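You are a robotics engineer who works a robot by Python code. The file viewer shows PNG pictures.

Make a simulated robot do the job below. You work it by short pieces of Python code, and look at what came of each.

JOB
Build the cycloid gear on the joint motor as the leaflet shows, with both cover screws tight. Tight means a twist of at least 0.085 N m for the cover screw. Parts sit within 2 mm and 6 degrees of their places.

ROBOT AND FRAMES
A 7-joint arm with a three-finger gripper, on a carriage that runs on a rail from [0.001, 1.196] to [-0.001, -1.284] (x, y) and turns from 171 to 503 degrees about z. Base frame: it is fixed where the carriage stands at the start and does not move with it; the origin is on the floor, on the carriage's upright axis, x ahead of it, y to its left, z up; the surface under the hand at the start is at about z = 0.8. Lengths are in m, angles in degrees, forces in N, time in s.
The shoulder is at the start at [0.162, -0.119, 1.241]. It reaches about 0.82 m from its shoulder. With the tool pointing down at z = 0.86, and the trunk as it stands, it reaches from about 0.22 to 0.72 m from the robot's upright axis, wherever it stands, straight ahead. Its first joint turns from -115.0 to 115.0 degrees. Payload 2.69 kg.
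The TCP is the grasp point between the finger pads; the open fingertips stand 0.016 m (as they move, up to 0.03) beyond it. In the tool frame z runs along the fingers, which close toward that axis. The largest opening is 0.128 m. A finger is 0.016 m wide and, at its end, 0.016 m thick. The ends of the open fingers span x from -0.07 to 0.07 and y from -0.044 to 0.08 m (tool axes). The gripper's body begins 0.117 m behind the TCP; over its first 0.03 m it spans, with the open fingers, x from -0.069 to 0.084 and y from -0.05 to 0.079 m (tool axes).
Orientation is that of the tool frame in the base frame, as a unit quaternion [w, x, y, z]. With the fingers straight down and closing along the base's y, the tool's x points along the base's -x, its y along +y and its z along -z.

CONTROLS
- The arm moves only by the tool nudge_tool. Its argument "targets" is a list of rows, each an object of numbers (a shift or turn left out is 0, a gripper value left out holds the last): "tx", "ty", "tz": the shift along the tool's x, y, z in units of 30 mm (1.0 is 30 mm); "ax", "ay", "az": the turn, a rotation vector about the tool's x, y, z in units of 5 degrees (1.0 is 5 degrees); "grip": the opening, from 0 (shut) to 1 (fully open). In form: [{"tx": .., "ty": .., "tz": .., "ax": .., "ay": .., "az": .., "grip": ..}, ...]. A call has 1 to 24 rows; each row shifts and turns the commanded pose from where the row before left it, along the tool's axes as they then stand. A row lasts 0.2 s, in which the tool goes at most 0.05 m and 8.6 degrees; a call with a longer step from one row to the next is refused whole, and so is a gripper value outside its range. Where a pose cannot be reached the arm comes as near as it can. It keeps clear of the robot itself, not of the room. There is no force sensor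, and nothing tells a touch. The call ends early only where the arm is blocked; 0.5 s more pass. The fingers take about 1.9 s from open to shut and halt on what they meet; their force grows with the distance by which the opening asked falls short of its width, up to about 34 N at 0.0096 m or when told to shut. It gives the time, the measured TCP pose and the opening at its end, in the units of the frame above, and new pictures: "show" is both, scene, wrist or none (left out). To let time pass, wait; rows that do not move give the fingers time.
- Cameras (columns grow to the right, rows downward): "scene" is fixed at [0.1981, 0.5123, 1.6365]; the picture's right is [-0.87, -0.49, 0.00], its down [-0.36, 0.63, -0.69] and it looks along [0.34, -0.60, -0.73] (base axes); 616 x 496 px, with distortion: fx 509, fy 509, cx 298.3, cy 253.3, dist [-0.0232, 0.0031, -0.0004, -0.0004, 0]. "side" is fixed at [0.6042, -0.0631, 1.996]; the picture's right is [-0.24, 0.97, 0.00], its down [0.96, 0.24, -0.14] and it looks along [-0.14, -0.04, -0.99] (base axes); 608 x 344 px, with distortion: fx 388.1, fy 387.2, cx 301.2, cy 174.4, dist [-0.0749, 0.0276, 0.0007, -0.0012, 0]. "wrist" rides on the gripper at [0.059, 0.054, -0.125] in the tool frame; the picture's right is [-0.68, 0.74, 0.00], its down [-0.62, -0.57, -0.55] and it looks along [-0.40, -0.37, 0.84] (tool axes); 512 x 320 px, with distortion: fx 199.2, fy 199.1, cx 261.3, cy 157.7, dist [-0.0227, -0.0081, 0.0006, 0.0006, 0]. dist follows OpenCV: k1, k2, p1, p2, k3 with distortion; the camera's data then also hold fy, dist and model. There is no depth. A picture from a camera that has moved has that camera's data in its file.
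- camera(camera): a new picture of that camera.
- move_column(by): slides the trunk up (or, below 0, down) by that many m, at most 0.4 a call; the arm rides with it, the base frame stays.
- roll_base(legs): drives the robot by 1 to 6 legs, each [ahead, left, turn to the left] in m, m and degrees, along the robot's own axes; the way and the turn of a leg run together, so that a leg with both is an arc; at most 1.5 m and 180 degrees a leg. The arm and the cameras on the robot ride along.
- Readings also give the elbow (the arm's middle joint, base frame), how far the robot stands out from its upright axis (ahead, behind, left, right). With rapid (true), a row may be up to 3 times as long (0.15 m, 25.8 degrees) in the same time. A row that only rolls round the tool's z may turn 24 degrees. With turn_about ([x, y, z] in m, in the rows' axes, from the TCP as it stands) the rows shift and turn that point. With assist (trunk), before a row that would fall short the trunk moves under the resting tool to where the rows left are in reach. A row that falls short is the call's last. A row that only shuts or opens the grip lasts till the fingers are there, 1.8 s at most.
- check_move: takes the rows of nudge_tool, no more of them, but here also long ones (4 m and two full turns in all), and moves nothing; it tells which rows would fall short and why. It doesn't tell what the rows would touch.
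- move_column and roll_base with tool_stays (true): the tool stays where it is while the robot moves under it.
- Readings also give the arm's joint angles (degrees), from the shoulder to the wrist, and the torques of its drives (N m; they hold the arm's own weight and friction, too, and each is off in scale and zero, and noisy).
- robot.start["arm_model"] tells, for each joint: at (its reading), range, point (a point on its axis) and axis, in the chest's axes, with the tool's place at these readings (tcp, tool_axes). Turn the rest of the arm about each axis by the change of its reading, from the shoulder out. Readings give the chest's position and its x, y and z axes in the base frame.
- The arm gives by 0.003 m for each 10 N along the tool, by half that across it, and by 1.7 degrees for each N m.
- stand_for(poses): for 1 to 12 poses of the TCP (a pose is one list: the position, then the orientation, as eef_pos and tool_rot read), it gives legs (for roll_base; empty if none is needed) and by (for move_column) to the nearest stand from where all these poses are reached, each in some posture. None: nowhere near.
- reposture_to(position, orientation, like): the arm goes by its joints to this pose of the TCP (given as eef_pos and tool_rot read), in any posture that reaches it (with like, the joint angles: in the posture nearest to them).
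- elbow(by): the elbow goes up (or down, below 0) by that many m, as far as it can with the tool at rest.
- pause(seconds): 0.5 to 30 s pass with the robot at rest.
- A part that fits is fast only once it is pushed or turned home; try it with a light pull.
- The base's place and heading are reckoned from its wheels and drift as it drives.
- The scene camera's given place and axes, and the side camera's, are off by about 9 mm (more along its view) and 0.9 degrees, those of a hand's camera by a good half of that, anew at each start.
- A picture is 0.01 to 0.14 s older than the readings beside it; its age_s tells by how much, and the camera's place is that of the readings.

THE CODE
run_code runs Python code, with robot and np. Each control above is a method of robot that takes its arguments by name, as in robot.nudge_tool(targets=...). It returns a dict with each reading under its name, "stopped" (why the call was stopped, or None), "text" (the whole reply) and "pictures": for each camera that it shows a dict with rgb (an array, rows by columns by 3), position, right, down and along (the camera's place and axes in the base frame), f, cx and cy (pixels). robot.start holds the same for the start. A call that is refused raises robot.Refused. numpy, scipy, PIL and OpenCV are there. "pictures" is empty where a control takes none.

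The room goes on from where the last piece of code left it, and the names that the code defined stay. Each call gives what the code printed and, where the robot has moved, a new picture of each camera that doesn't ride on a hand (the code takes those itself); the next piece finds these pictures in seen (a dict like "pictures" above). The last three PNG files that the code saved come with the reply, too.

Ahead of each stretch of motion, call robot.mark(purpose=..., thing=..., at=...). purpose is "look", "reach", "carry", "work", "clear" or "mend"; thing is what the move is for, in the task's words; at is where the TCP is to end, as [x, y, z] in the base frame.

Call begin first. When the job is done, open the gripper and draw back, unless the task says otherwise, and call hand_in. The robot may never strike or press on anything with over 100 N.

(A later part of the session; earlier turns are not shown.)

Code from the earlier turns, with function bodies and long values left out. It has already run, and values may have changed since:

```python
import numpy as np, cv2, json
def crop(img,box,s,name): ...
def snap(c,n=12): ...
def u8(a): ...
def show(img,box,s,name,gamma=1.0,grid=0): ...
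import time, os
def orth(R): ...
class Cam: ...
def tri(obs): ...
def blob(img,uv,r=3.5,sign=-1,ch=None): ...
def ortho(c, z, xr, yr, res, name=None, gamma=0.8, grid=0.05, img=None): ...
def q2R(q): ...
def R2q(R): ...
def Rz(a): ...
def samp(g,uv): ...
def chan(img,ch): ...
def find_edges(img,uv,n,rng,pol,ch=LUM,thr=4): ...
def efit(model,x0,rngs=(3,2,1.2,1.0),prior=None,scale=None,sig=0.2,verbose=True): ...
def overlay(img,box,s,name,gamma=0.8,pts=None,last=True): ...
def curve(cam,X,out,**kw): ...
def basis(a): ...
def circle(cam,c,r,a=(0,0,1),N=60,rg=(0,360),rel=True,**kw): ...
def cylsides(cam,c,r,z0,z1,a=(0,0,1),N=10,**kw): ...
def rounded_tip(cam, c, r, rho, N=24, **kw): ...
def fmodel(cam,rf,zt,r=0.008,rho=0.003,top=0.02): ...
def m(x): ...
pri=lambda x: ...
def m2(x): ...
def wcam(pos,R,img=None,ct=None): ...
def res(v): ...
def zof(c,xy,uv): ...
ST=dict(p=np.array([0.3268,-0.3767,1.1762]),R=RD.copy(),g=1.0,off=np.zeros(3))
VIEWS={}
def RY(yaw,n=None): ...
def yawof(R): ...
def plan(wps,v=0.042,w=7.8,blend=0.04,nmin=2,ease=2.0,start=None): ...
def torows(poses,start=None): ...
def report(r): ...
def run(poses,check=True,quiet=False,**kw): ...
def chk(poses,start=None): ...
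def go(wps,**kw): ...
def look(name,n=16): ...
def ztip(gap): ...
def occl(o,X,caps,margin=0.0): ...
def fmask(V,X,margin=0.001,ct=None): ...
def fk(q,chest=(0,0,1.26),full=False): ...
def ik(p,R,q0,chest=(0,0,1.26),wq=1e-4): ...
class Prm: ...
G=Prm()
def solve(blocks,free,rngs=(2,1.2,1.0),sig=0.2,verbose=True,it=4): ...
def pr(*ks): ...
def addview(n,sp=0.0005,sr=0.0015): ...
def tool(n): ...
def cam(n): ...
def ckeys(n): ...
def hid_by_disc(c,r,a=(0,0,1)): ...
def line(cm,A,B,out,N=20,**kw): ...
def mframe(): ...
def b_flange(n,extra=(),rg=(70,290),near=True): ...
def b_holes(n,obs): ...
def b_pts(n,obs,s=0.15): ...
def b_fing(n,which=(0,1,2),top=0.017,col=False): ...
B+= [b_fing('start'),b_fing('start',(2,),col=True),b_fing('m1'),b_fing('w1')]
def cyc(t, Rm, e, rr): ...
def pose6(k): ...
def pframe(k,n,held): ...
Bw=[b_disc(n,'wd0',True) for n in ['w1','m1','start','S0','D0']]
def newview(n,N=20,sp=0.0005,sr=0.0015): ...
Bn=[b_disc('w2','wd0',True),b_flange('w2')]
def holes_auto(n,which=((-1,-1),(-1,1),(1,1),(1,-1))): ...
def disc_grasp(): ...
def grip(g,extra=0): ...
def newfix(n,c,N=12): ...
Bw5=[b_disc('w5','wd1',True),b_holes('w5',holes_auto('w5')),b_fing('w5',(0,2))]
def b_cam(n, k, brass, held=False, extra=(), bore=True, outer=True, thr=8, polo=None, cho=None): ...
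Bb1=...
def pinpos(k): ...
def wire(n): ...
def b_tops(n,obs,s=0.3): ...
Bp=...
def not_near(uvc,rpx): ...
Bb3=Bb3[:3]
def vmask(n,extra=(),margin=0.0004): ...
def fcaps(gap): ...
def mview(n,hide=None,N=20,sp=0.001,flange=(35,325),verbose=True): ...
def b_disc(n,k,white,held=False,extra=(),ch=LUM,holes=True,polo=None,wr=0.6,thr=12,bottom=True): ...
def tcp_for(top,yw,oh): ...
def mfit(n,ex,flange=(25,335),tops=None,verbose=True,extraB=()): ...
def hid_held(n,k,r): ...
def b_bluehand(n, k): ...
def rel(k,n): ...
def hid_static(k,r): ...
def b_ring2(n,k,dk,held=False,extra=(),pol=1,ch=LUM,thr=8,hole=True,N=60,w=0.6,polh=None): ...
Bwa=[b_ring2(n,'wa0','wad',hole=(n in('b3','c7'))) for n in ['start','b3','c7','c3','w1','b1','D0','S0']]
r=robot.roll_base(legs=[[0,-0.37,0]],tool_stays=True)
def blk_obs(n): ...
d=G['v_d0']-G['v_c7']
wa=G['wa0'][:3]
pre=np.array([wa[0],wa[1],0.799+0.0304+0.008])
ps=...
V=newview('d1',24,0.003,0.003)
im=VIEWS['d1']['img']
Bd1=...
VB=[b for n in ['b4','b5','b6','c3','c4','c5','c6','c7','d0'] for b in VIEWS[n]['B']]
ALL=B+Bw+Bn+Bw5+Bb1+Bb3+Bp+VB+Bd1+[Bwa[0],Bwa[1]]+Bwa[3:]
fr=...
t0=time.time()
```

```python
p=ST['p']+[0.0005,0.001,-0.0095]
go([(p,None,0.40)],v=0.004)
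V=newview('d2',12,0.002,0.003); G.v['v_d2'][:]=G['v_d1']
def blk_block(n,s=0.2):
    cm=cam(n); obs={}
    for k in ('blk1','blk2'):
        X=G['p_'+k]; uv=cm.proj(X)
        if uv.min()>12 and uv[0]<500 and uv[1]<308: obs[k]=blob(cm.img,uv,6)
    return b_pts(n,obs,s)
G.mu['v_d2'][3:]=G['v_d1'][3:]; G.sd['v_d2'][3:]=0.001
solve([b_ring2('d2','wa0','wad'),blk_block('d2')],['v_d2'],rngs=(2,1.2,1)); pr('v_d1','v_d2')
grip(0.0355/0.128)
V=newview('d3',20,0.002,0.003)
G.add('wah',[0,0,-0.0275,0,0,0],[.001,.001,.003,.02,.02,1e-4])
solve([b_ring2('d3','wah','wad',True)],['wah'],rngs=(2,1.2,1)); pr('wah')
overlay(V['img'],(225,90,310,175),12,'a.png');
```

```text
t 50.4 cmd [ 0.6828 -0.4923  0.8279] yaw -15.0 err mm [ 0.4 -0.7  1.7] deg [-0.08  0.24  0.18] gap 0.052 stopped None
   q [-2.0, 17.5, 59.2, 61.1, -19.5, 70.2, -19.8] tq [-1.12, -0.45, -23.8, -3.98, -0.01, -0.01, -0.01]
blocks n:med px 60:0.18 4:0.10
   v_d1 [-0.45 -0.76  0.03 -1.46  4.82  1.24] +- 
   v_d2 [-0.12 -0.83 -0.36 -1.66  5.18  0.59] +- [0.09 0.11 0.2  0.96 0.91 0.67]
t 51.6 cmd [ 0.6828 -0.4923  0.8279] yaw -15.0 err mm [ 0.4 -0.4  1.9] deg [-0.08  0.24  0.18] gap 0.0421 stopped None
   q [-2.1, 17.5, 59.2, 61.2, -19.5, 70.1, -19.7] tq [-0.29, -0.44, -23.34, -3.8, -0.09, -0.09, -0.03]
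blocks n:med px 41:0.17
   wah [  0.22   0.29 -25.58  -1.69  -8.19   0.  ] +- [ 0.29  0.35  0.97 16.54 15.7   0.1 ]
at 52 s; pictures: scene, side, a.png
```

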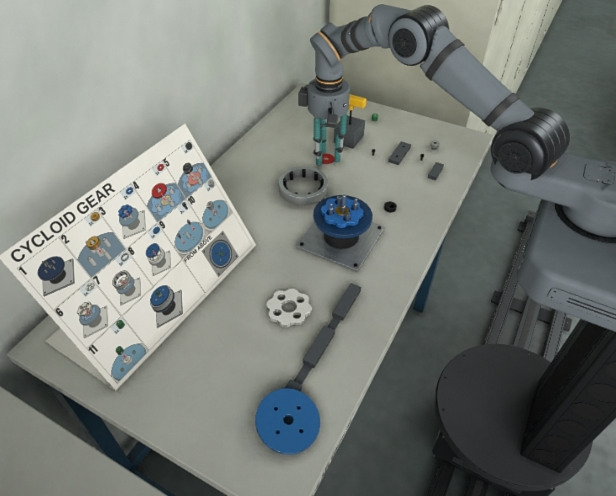

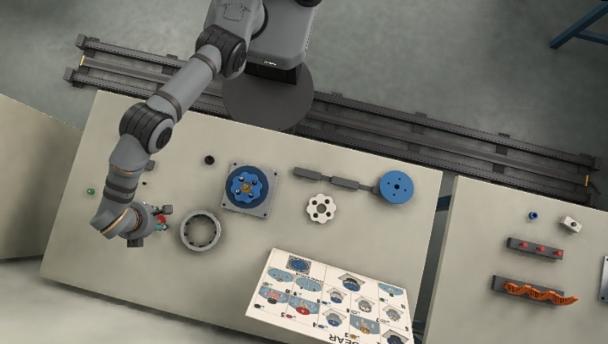

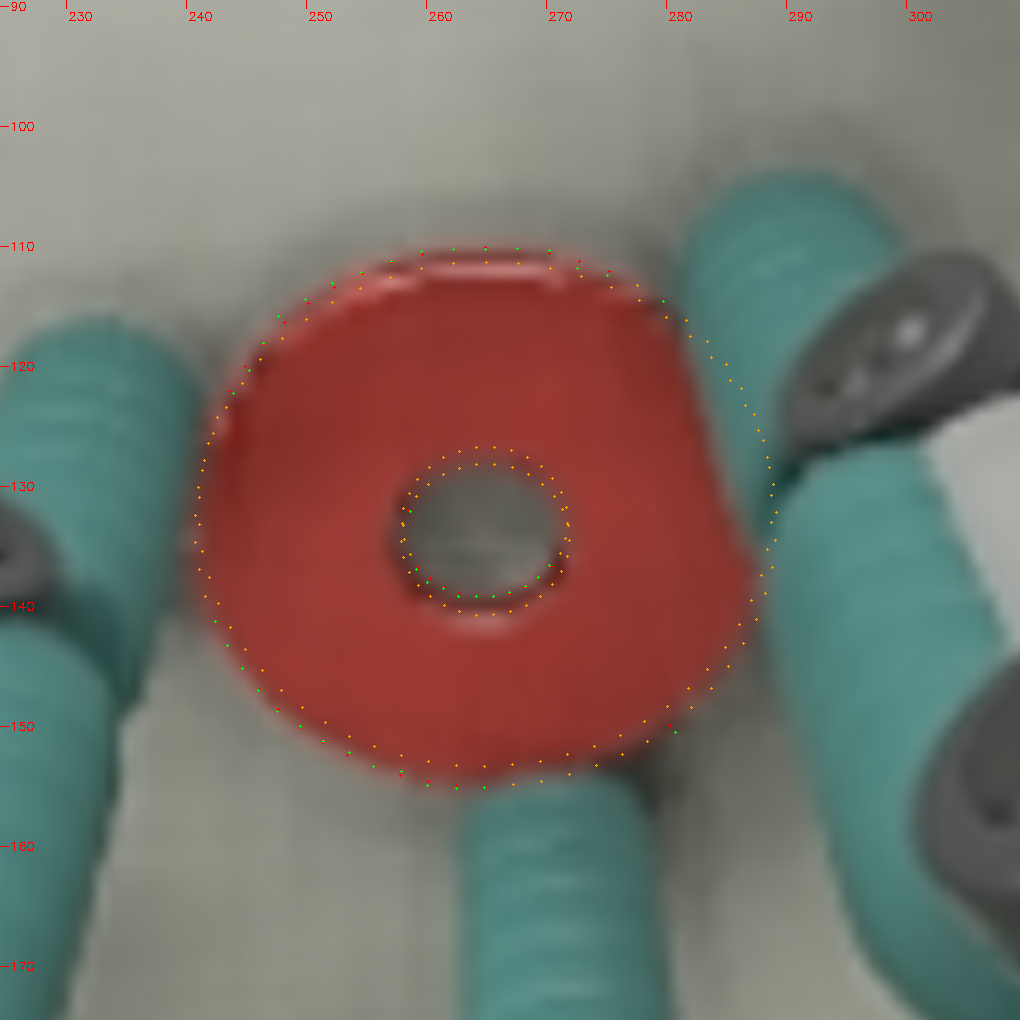

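```python
o,_=mframe(); p=ST['p']
hov=np.array([o[0],o[1],0.9595])-np.array([-0.0003,-0.0002,0.0])
robot.mark(purpose='carry',thing='red spacer washer onto the shaft',at=[hov[0],hov[1],0.929])
ps=plan([(p+[-0.003,0.003,0.06],None,None),([0.58,-0.335,0.975],None,None),(hov+[0,0,0.015],None,None),(hov,None,None)],v=[0.025,0.042,0.035,0.008],blend=[0.03,0.05,0.01])
print(len(ps),chk(ps)['text']); run(ps)
V=newview('d4',24,0.001)
mfit('d4',[hid_held('d4','wah',0.023)],extraB=[b_disc('d4','bd1',False,polo=0,holes=False,extra=[hid_held('d4','wah',0.023)])])
G.add('wah',[0,0,-0.0265,0,0,0],[.0002,.0002,.002,.02,.02,1e-4])
solve([b_ring2('d4','wah','wad',True,pol=-1,ch=(0.6,-0.3,-0.3),thr=5)],['wah'],rngs=(2,1.2,1)); pr('wah'); rel('wah','d4')
overlay(V['img'],(205,60,325,175),9,'a.png',pts=wire('d4'));
```

```text
14 every row is in reach
t 54.8 cmd [ 0.5203 -0.2443  0.9595] yaw -15.0 err mm [-0.7 -0.5  1.2] deg [-0.2   0.26  0.18] gap 0.0421 stopped None
   q [-32.6, 25.5, 17.4, 107.2, -17.8, 65.1, 4.5] tq [-0.09, -0.7, -14.5, -3.97, -0.09, 0.04, -0.07]
blocks n:med px 45:0.19 67:0.27 6:0.12
   v_d4 [-0.51  0.4  -1.   -1.3   2.7   1.36] +- [0.13 0.14 0.18 1.06 1.   0.76]
   tool-motor mm [-0.208   0.601  86.1289] [(-1, -1), (-1, 1), (1, 1)]
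blocks n:med px 63:0.09
   wah [ -0.08   0.07 -26.09 -15.87 -15.34   0.  ] +- [ 0.13  0.14  0.38 11.43 11.26  0.1 ]
wah top - motor mm [-0.33  0.65 60.04] yaw -14.81 tilt [-0.46  1.18]
at 55 s; pictures: scene, side, a.png
```

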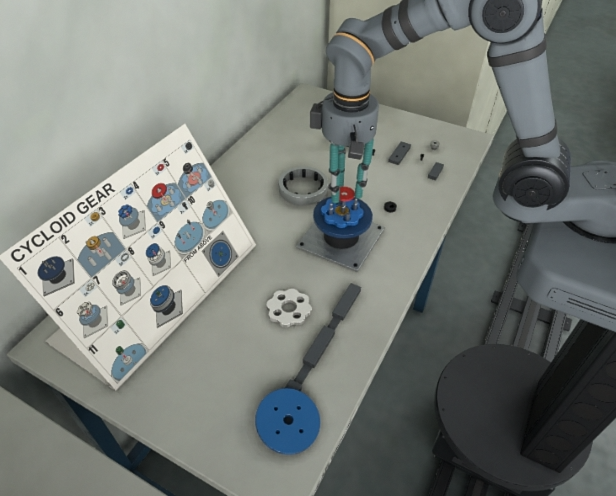

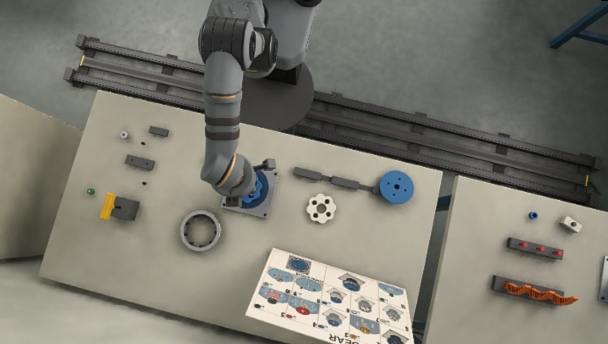

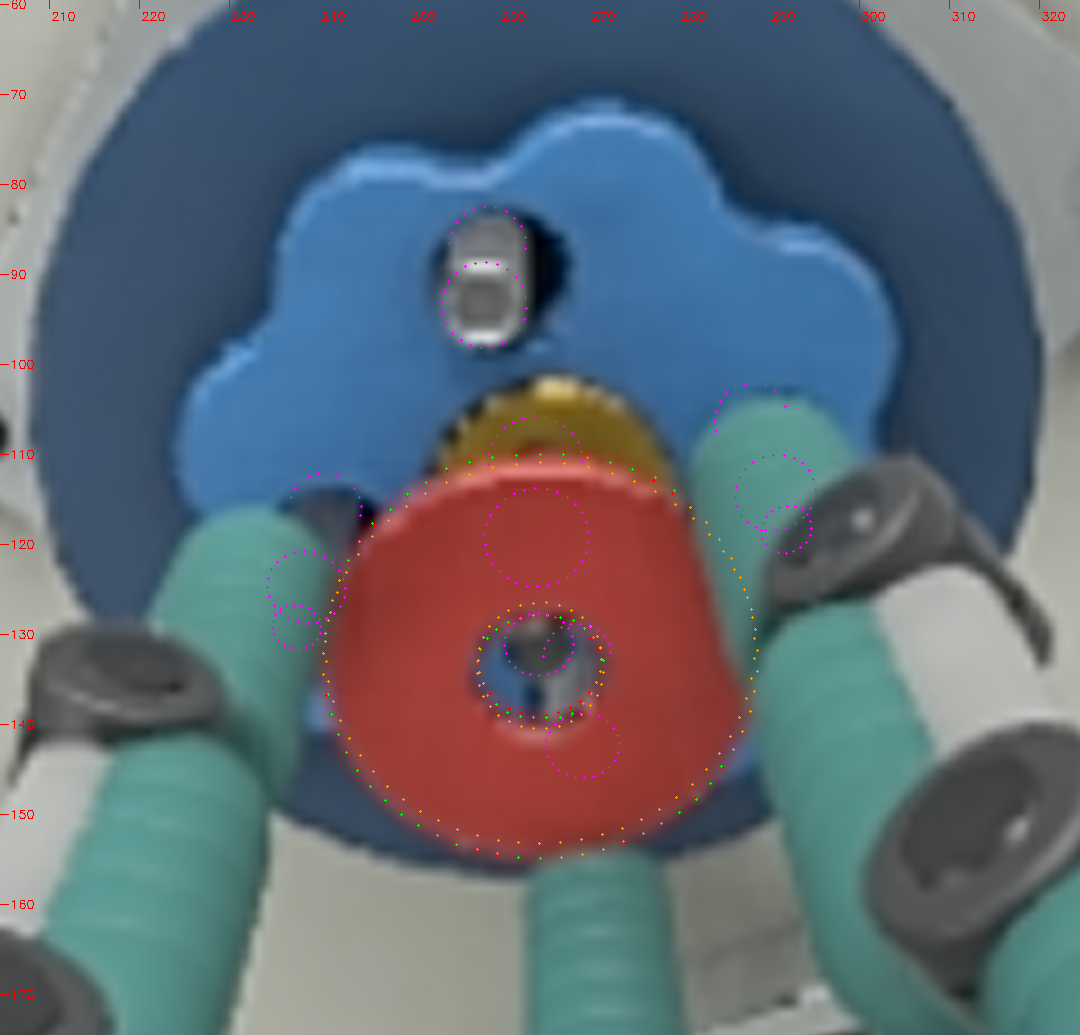

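```python
p=ST['p']+[0.0003,-0.0006,0]
go([(p-[0,0,0.003],None,None),(p-[0,0,0.0302],None,None)],v=[0.003,0.007],blend=0.001)
V=newview('d5',24,0.001); G.v['v_d5'][:]=G['v_d4']
mfit('d5',[hid_held('d5','wah',0.023)],extraB=[b_disc('d5','bd1',False,polo=0,holes=False,extra=[hid_held('d5','wah',0.023)])])
rel('wah','d5')
overlay(V['img'],(205,70,325,185),9,'a.png',pts=wire('d5'));
```

```text
t 56.4 cmd [ 0.5206 -0.2449  0.9293] yaw -15.0 err mm [-1.2 -0.4  1.2] deg [-0.08  0.24  0.18] gap 0.0421 stopped None
   q [-33.3, 26.6, 20.4, 110.6, -15.4, 57.3, 6.4] tq [-0.57, -0.45, -14.08, -3.59, -0.01, -0.11, 0.0]
blocks n:med px 45:0.19 96:0.23 4:0.06
   v_d5 [-0.28 -0.07  0.03 -1.04  1.57  0.9 ] +- [0.09 0.11 0.13 1.06 1.01 0.84]
   tool-motor mm [ 0.3204 -0.4733 56.9573] [(-1, 1), (1, 1)]
wah top - motor mm [ 0.22 -0.41 30.87] yaw -14.83 tilt [-0.52  1.16]
at 56 s; pictures: scene, side, a.png
```

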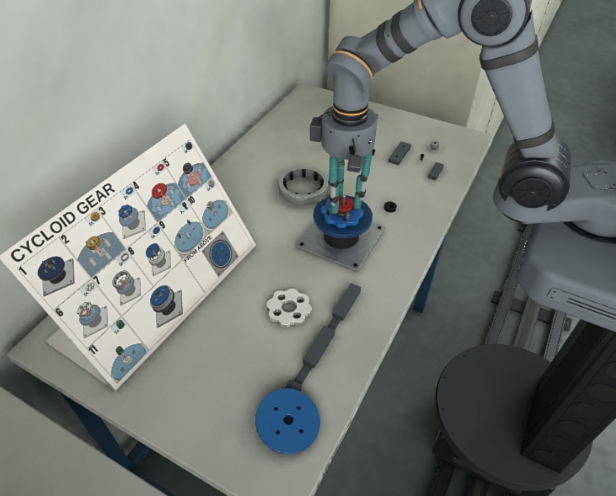

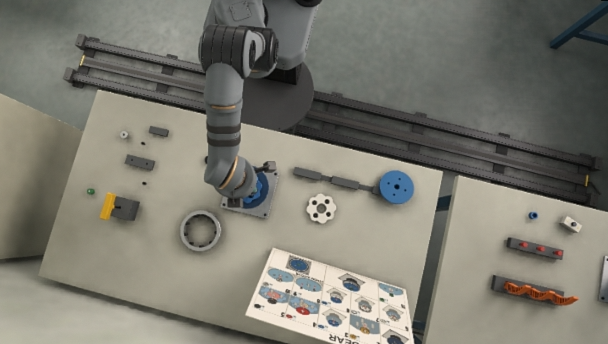

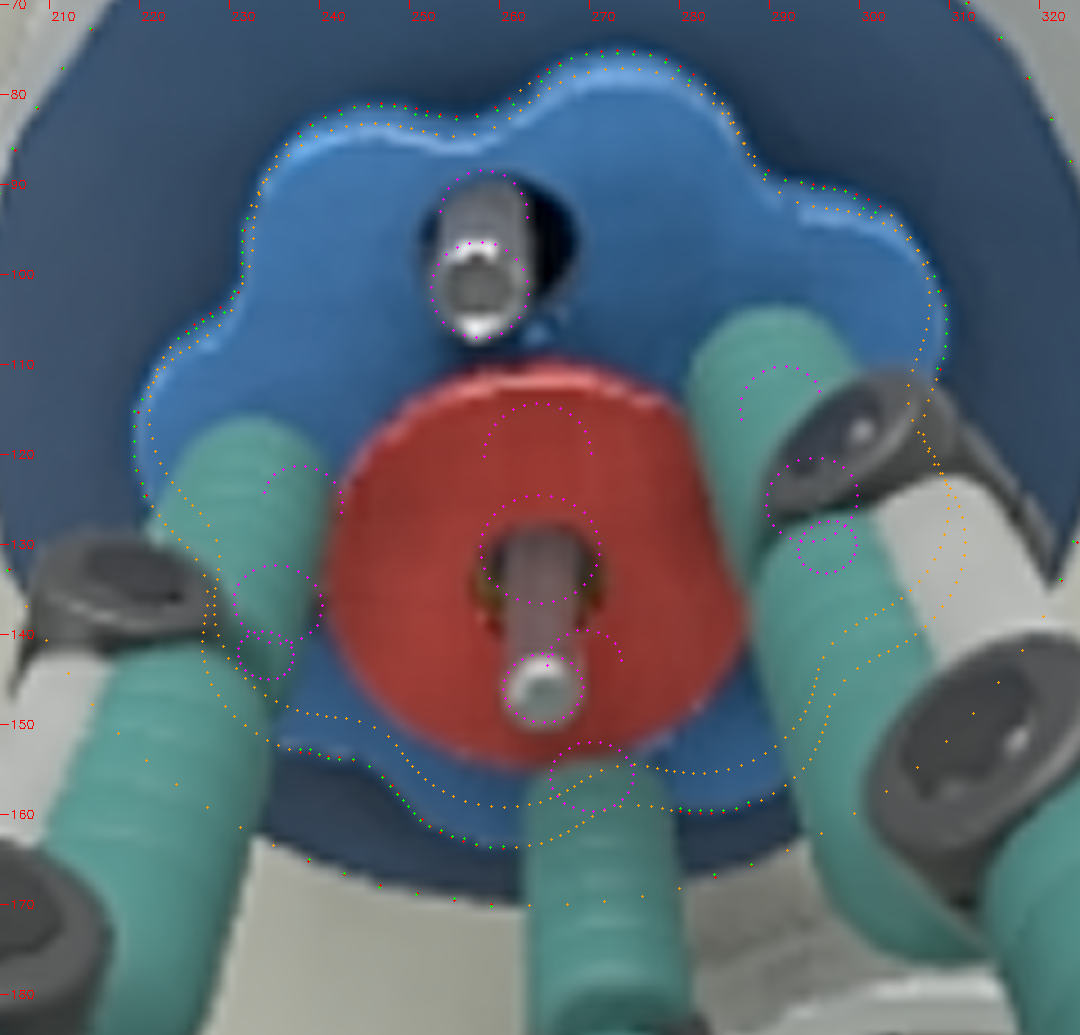

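```python
p=ST['p']+[-0.0002,0.00035,-0.0003]
run([(p,ST['R'],ST['g'])]*2,quiet=True)
robot.mark(purpose='clear',thing='red spacer washer',at=[float(p[0]),float(p[1]),0.97])
grip(0.047/0.128,1)
V=newview('d6',24,0.001); G.v['v_d6'][:]=G['v_d5']
G.add('wa1',np.r_[mframe()[0]+[0,0,0.015],0,0,0],[.001,.001,.005,.02,.02,1e-4])
mfit('d6',[hid_static('wa1',0.023)],extraB=[b_disc('d6','bd1',False,polo=0,holes=False,extra=[hid_static('wa1',0.023)])])
solve([b_ring2('d6','wa1','wad',False,pol=-1,ch=(0.6,-0.3,-0.3),thr=5,hole=False)],['wa1'],rngs=(3,2,1.2,1)); print((G['wa1'][:3]-mframe()[0])*1000,np.degrees(G['wa1'][3:]))
overlay(V['img'],(205,70,325,185),9,'a.png');
```

```text
t 58.1 cmd [ 0.5204 -0.2445  0.929 ] yaw -15.0 err mm [-1.2 -0.7  1.4] deg [-0.08  0.24  0.18] gap 0.0463 stopped None
   q [-33.3, 26.6, 20.4, 110.6, -15.4, 57.3, 6.4] tq [-0.11, -0.71, -14.78, -3.78, -0.06, 0.01, -0.05]
blocks n:med px 45:0.18 97:0.20 4:0.07
   v_d6 [-0.18 -0.39  0.24 -1.45  2.11  1.02] +- [0.1  0.11 0.13 1.06 1.02 0.84]
   tool-motor mm [ 0.2152 -0.4383 56.8695] [(-1, 1), (1, 1)]
blocks n:med px 44:0.07
[-0.176   0.8718 15.7904] [-0.4715 -0.227  -0.    ]
at 58 s; pictures: scene, side, a.png
```

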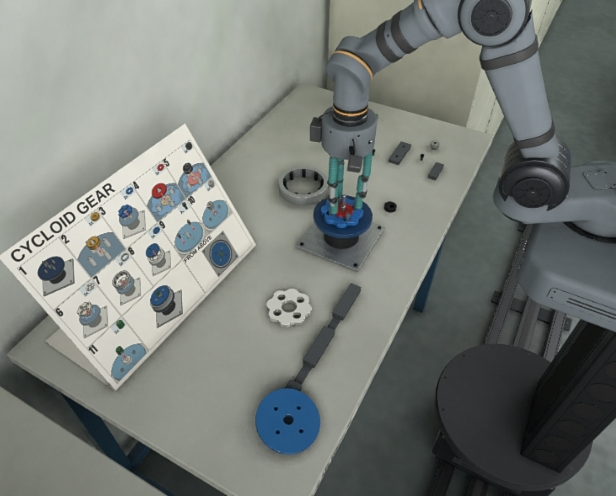

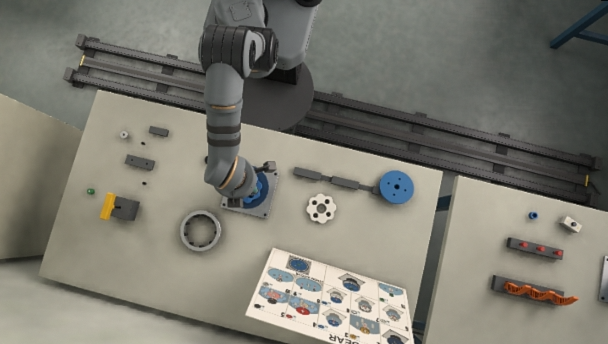

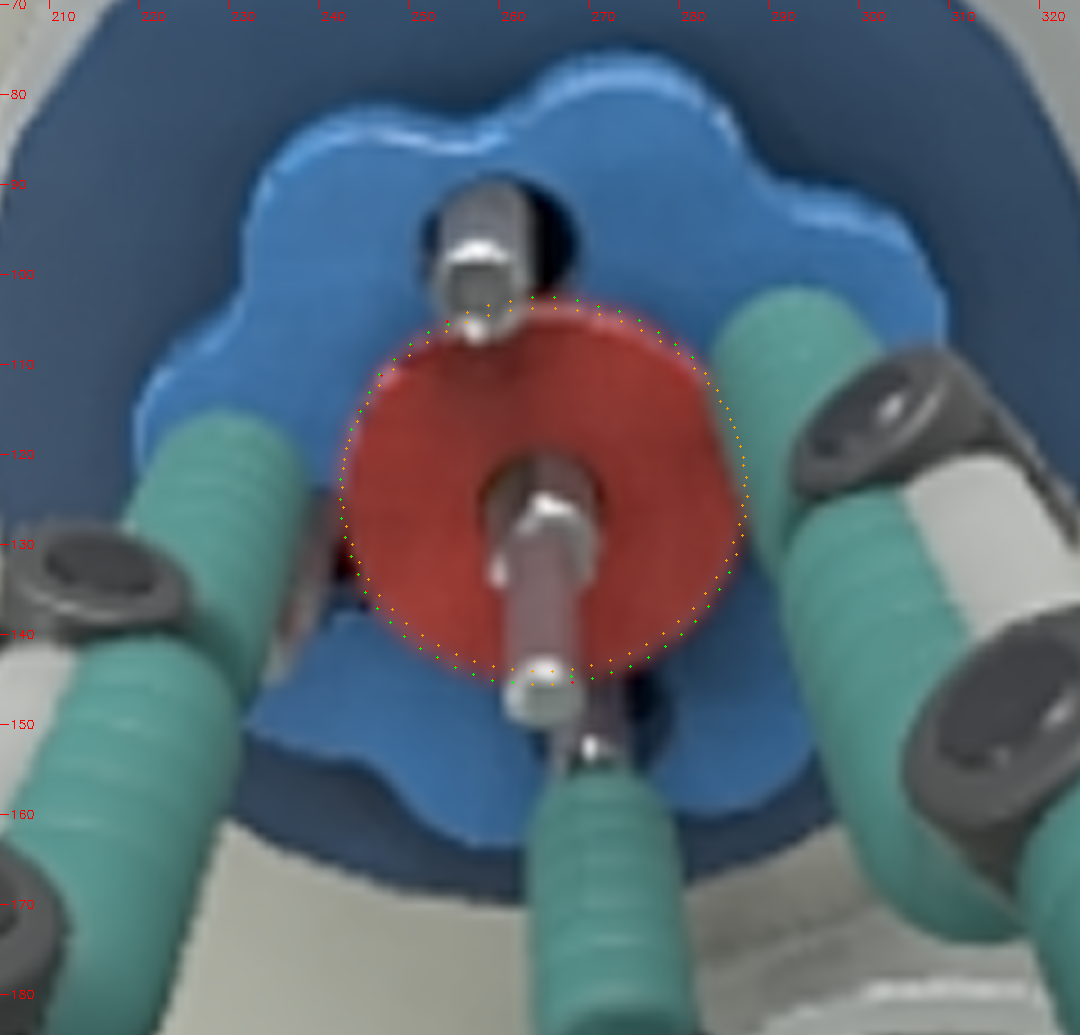

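```python
p=ST['p']; bk=G['bk0'][:3]
pre=np.array([bk[0],bk[1],0.845])
robot.mark(purpose='reach',thing='black cam',at=[bk[0],bk[1],0.834])
ps=plan([(p+[0,0,0.045],None,None),([0.475,-0.355,0.965],RY(15),0.36),(pre+[0,0,0.035],RY(27),None),(pre,None,0.34)],v=[0.02,0.04,0.035,0.012],blend=[0.012,0.04,0.015])
print(len(ps),chk(ps)['text']); run(ps)
V=newview('e1',30,0.002,0.002); im=V['img']
G.add('bk1',G['bk0'],[.01,.01,.0007,1e-4,1e-4,.5]); G.mu['bk1'][2]=0.808
solve([b_cam('e1','bk1',False,bore=False)],['bk1'],rngs=(3,2,1.2))
solve([b_cam('e1','bk1',False)],['bk1'],rngs=(1.5,1.2,1)); pr('bk0','bk1'); print(np.degrees(G['bk1'][5]))
overlay(im,(240,104,290,148),20,'a.png',0.45); show(im,(0,0,512,320),3,'b.png',0.9,20)
o=G['bk1'][:3]; ortho(cam('e1'),o[2]+0.0007,(o[0]-0.018,o[0]+0.018),(o[1]-0.018,o[1]+0.018),0.00004,'c.png',0.45,0.005);
```

```text
14 every row is in reach
t 61.5 cmd [ 0.4607 -0.3899  0.845 ] yaw 27.0 err mm [-0.3 -0.1  1.8] deg [-0.19  0.31  0.18] gap 0.0436 stopped None
   q [-13.6, 26.7, 22.3, 137.3, -6.6, 24.0, -45.6] tq [0.57, -0.67, -11.86, -2.21, -0.04, 0.1, -0.06]
blocks n:med px 70:0.24
blocks n:med px 109:0.21
   bk0 [ 460.75 -389.88  809.47   -0.     -0.   -309.91] +- 
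   bk1 [ 460.75 -390.18  809.45   -0.     -0.   -532.51] +- [ 0.21  0.07  0.47  0.1   0.1  36.95]
-30.510788460201578
at 62 s; pictures: scene, side, a.png, b.png, c.png
```

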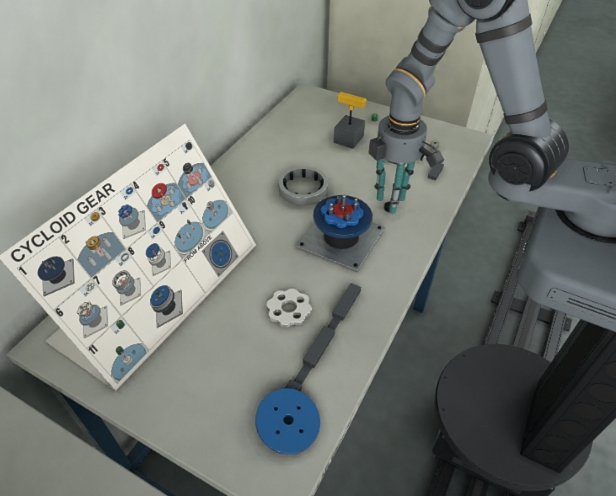

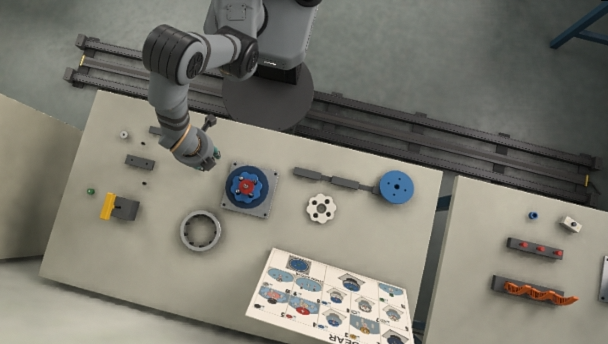

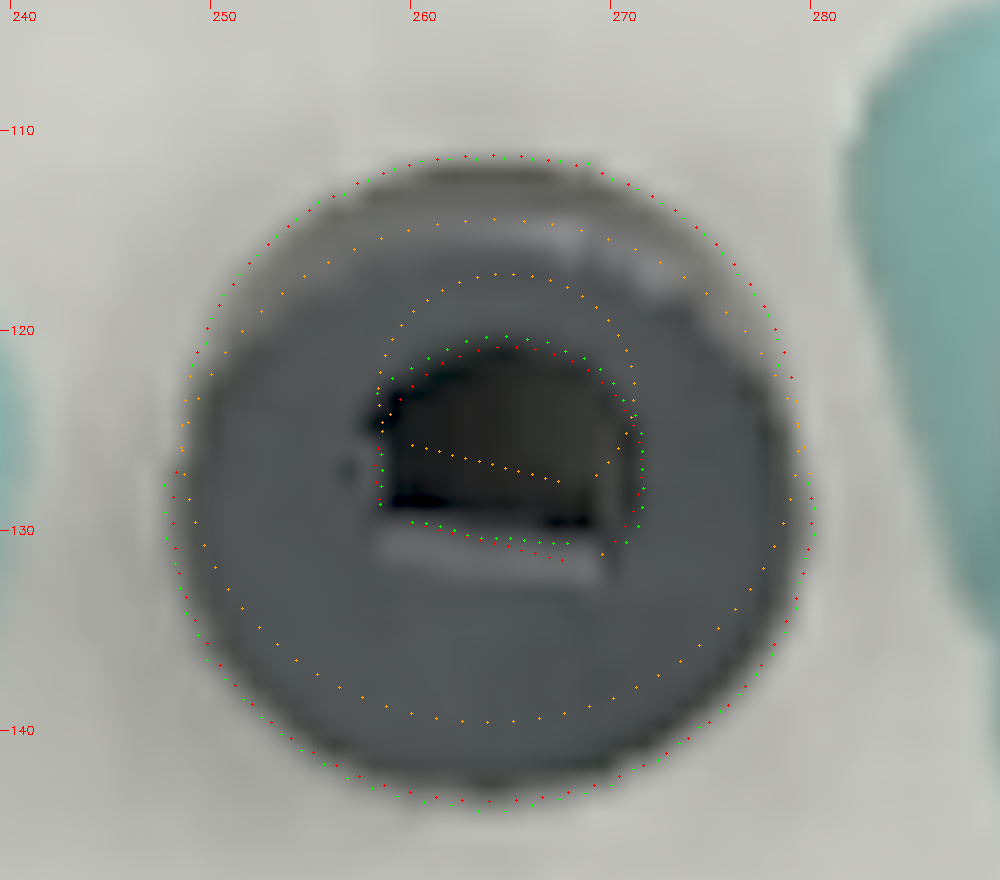

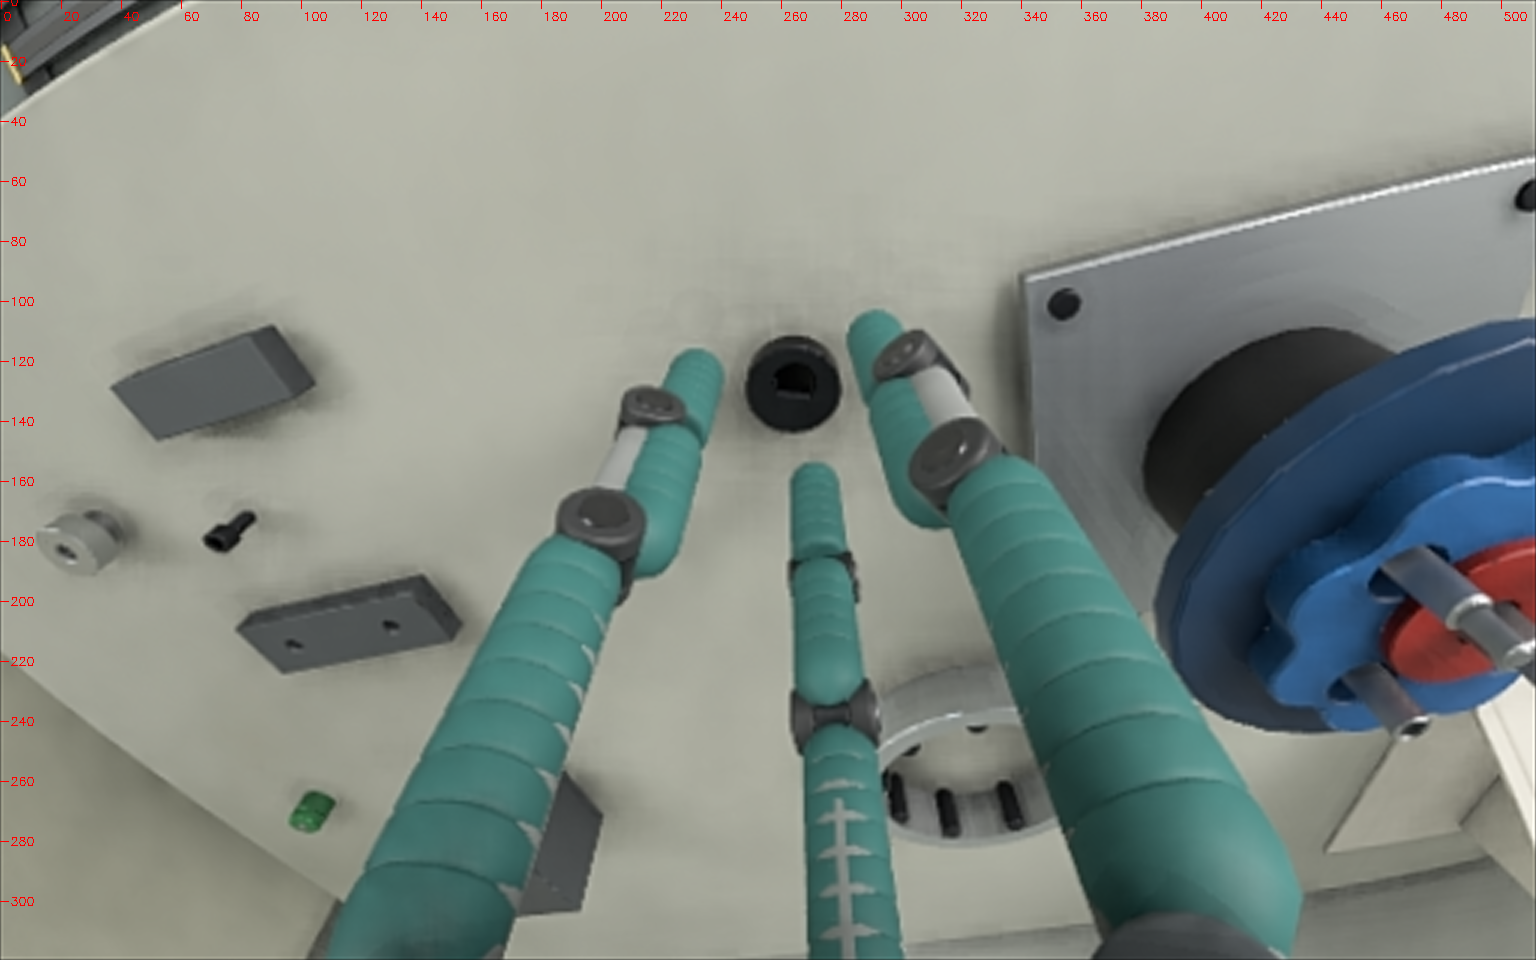

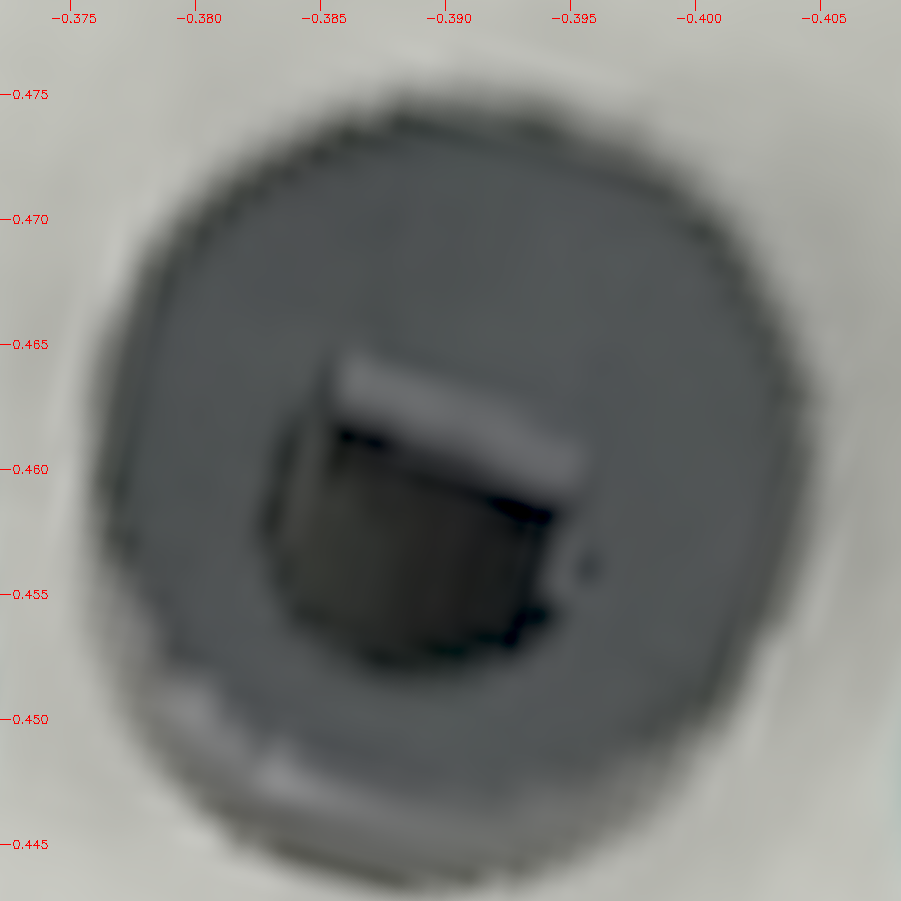

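```python
go([([0.4613,-0.3903,0.8336],None,0.30)],v=0.005)
grip(0.023/0.128)
V=newview('e2',24,0.002,0.002)
assert abs(ST['r']['finger_gap']-0.0295)<0.0015
o,_=mframe(); p=ST['p']
hov=np.array([o[0]-0.0027,o[1],0.9640])-np.array([-0.0003,0.0,0.0])
robot.mark(purpose='carry',thing='black cam onto the motor shaft',at=[hov[0],hov[1],0.928])
ps=plan([(p+[0,0,0.07],RY(-5),None),([0.475,-0.345,0.975],RY(-65),None),(hov+[0,0,0.014],RY(-133),None),(hov,None,None)],v=[0.025,0.04,0.035,0.008],w=8.4,blend=[0.03,0.04,0.008])
print(len(ps),chk(ps)['text']); run(ps)
V=newview('e3',30,0.001); im=V['img']
G.add('bkh',[0,0,-0.0255,0,0,np.radians(-47)],[.0002,.0002,.002,0.003,0.003,.5])
hh=hid_held('e3','bkh',0.0165)
mfit('e3',[hh],extraB=[b_disc('e3','bd1',False,polo=0,holes=False,extra=[hh])])
solve([b_cam('e2','bkh',False,True,bore=False),b_cam('e3','bkh',False,True,bore=False)],['bkh'],rngs=(2,1.2,1)); pr('bkh'); rel('bkh','e3')
overlay(im,(215,70,315,170),10,'a.png',0.6,pts=wire('e3'))
o,R=pframe('bkh','e3',True); ortho(cam('e3'),o[2]+0.0005,(o[0]-0.018,o[0]+0.018),(o[1]-0.018,o[1]+0.018),0.00004,'b.png',0.45,0.005)
o,R=pframe('bkh','e2',True); ortho(cam('e2'),o[2]+0.0005,(o[0]-0.018,o[0]+0.018),(o[1]-0.018,o[1]+0.018),0.00004,'c.png',0.45,0.005);
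```

```text
t 62.7 cmd [ 0.4613 -0.3903  0.8336] yaw 27.0 err mm [-0.6 -0.6  2. ] deg [-0.19  0.31  0.18] gap 0.0382 stopped None
   q [-13.8, 26.9, 24.8, 137.4, -6.0, 21.0, -44.8] tq [-0.5, -0.39, -12.39, -1.96, -0.03, -0.1, -0.03]
t 63.5 cmd [ 0.4613 -0.3903  0.8336] yaw 27.0 err mm [-0.5 -0.6  1.9] deg [-0.19  0.31  0.18] gap 0.0295 stopped None
   q [-13.8, 26.9, 24.8, 137.4, -5.9, 21.0, -44.8] tq [-0.05, -0.68, -12.67, -2.12, -0.06, 0.06, -0.07]
23 every row is in reach
t 68.4 cmd [ 0.5176 -0.2445  0.964 ] yaw -133.0 err mm [-0.9  0.2  1.7] deg [ 0.05 -0.11  0.44] gap 0.0295 stopped None
   q [-44.1, 41.8, 19.4, 102.6, -18.5, 67.9, 116.4] tq [0.21, -0.41, -14.78, -3.92, -0.08, -0.16, -0.05]
blocks n:med px 46:0.19 75:0.33 4:0.17
   v_e3 [ 0.11 -0.27  0.17  0.18 -0.55  3.13] +- [0.17 0.13 0.19 1.07 1.17 0.91]
   tool-motor mm [-2.289  -0.2667 91.7965] [(1, 1), (1, -1)]
blocks n:med px 42:0.90 41:0.81
   bkh [    0.03     0.06   -25.66    -0.04    -0.25 -1034.62] +- [ 0.16  0.14  0.41  2.99  2.99 97.33]
bkh top - motor mm [-2.25 -0.32 66.14] yaw 168.01 tilt [-0.02 -0.  ]
at 68 s; pictures: scene, side, a.png, b.png, c.png
```

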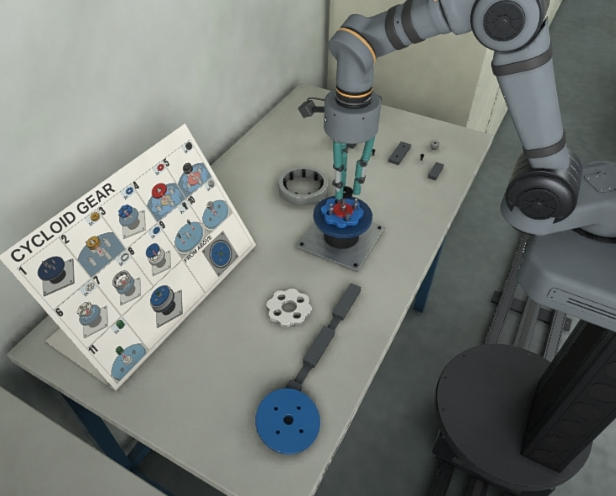

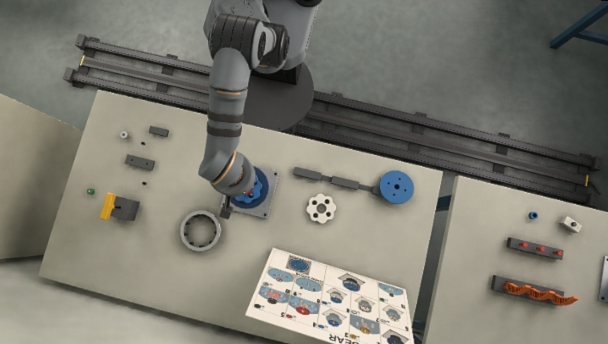

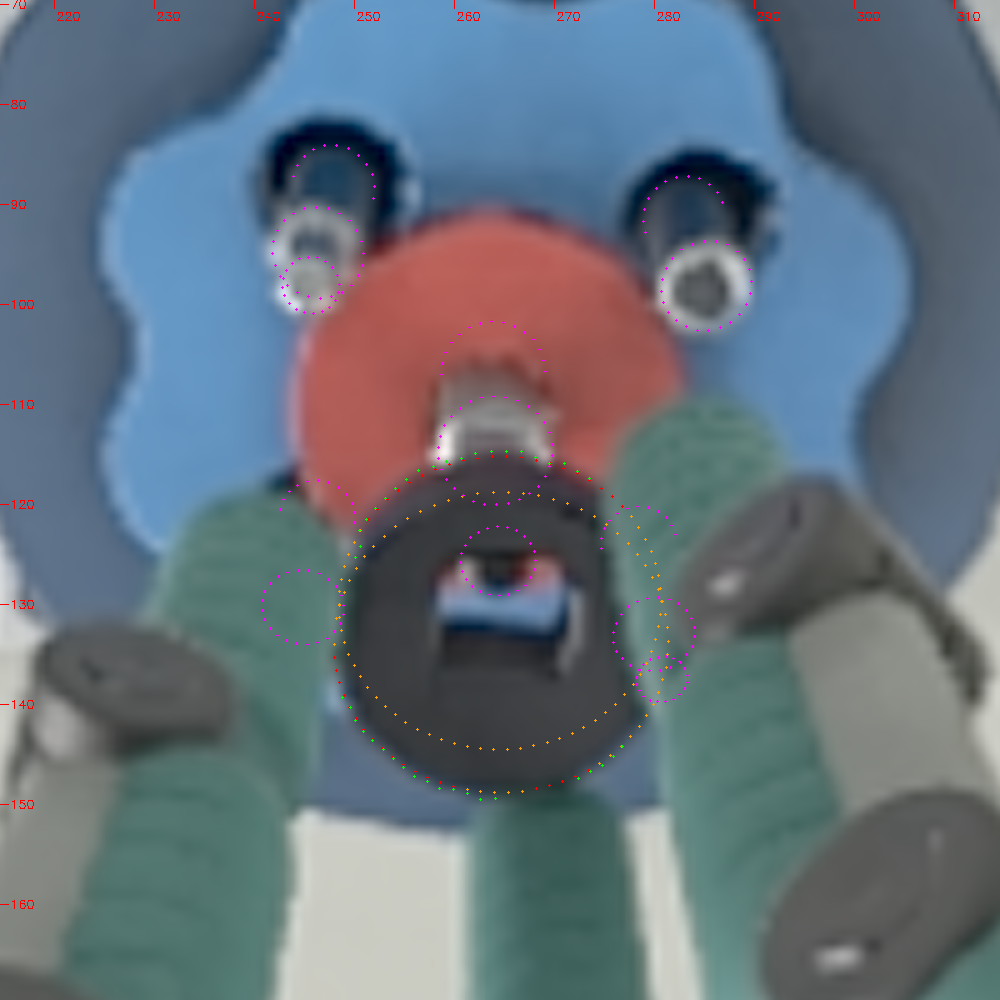

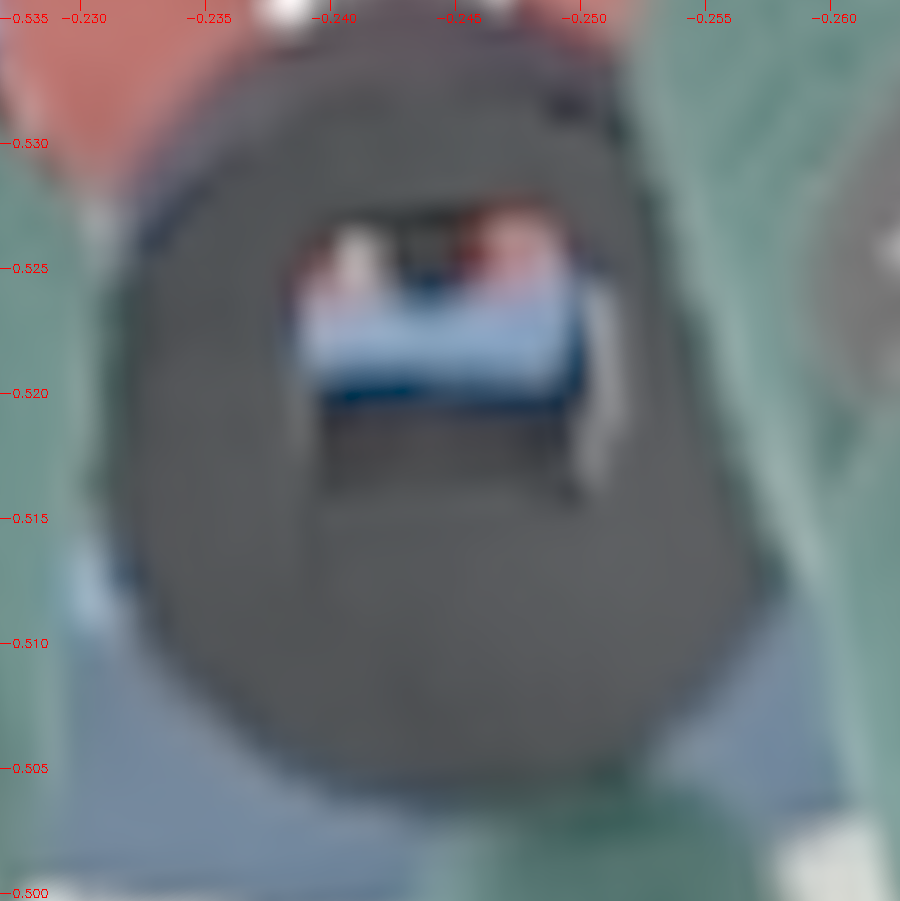

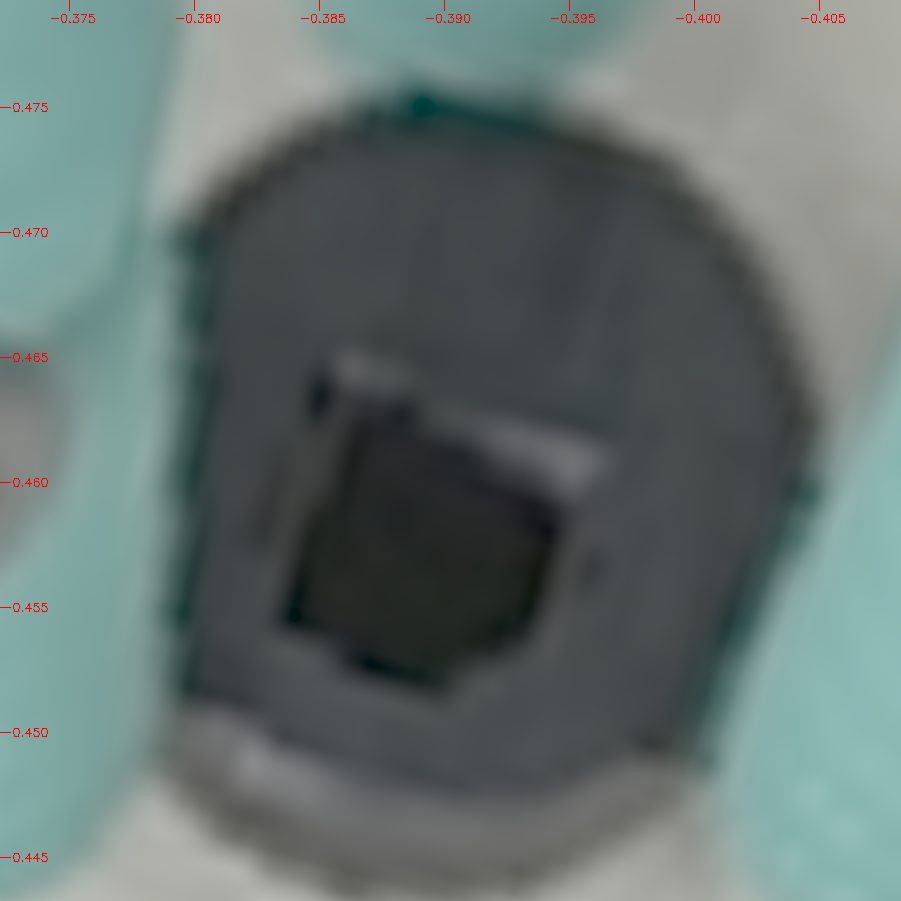

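```python
p=ST['p']+[-0.0005,0.0003,0]
go([(p-[0,0,0.003],RY(-132),None),(p-[0,0,0.027],None,None),(p-[0,0,0.0352],None,None)],v=[0.003,0.008,0.003],blend=0.001)
V=newview('e4',24,0.001); G.v['v_e4'][:]=G['v_e3']; im=V['img']
hh=hid_held('e4','bkh',0.0165)
mfit('e4',[hh],extraB=[b_disc('e4','bd1',False,polo=0,holes=False,extra=[hh])])
G.add('bkh2',G['bkh'],[.0002,.0002,.003,0.003,0.003,1e-4]); solve([b_cam('e4','bkh2',False,True,bore=False)],['bkh2'],rngs=(2,1.2,1)); pr('bkh2'); rel('bkh2','e4')
overlay(im,(215,80,315,180),10,'a.png',0.6,pts=wire('e4'));
```

```text
t 70.4 cmd [ 0.5171 -0.2442  0.9288] yaw -132.0 err mm [-0.6  1.   0.9] deg [ 0.15 -0.06 -0.1 ] gap 0.0295 stopped None
   q [-45.5, 43.6, 23.0, 106.4, -15.7, 59.1, 118.3] tq [-0.8, -0.23, -16.19, -3.75, -0.02, -0.16, -0.01]
blocks n:med px 46:0.17 81:0.23 4:0.10
   v_e4 [-0.16 -0.05  0.14 -0.7  -0.88 -1.83] +- [0.12 0.09 0.13 0.98 1.1  0.83]
   tool-motor mm [-3.057   0.2456 56.5676] [(1, 1), (1, -1)]
blocks n:med px 42:0.29
   bkh2 [   -0.25     0.13   -25.09    -0.29    -0.35 -1034.62] +- [0.14 0.15 0.39 2.99 2.99 0.1 ]
bkh2 top - motor mm [-2.77  0.33 31.48] yaw 168.72 tilt [-0.02  0.04]
at 70 s; pictures: scene, side, a.png
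```

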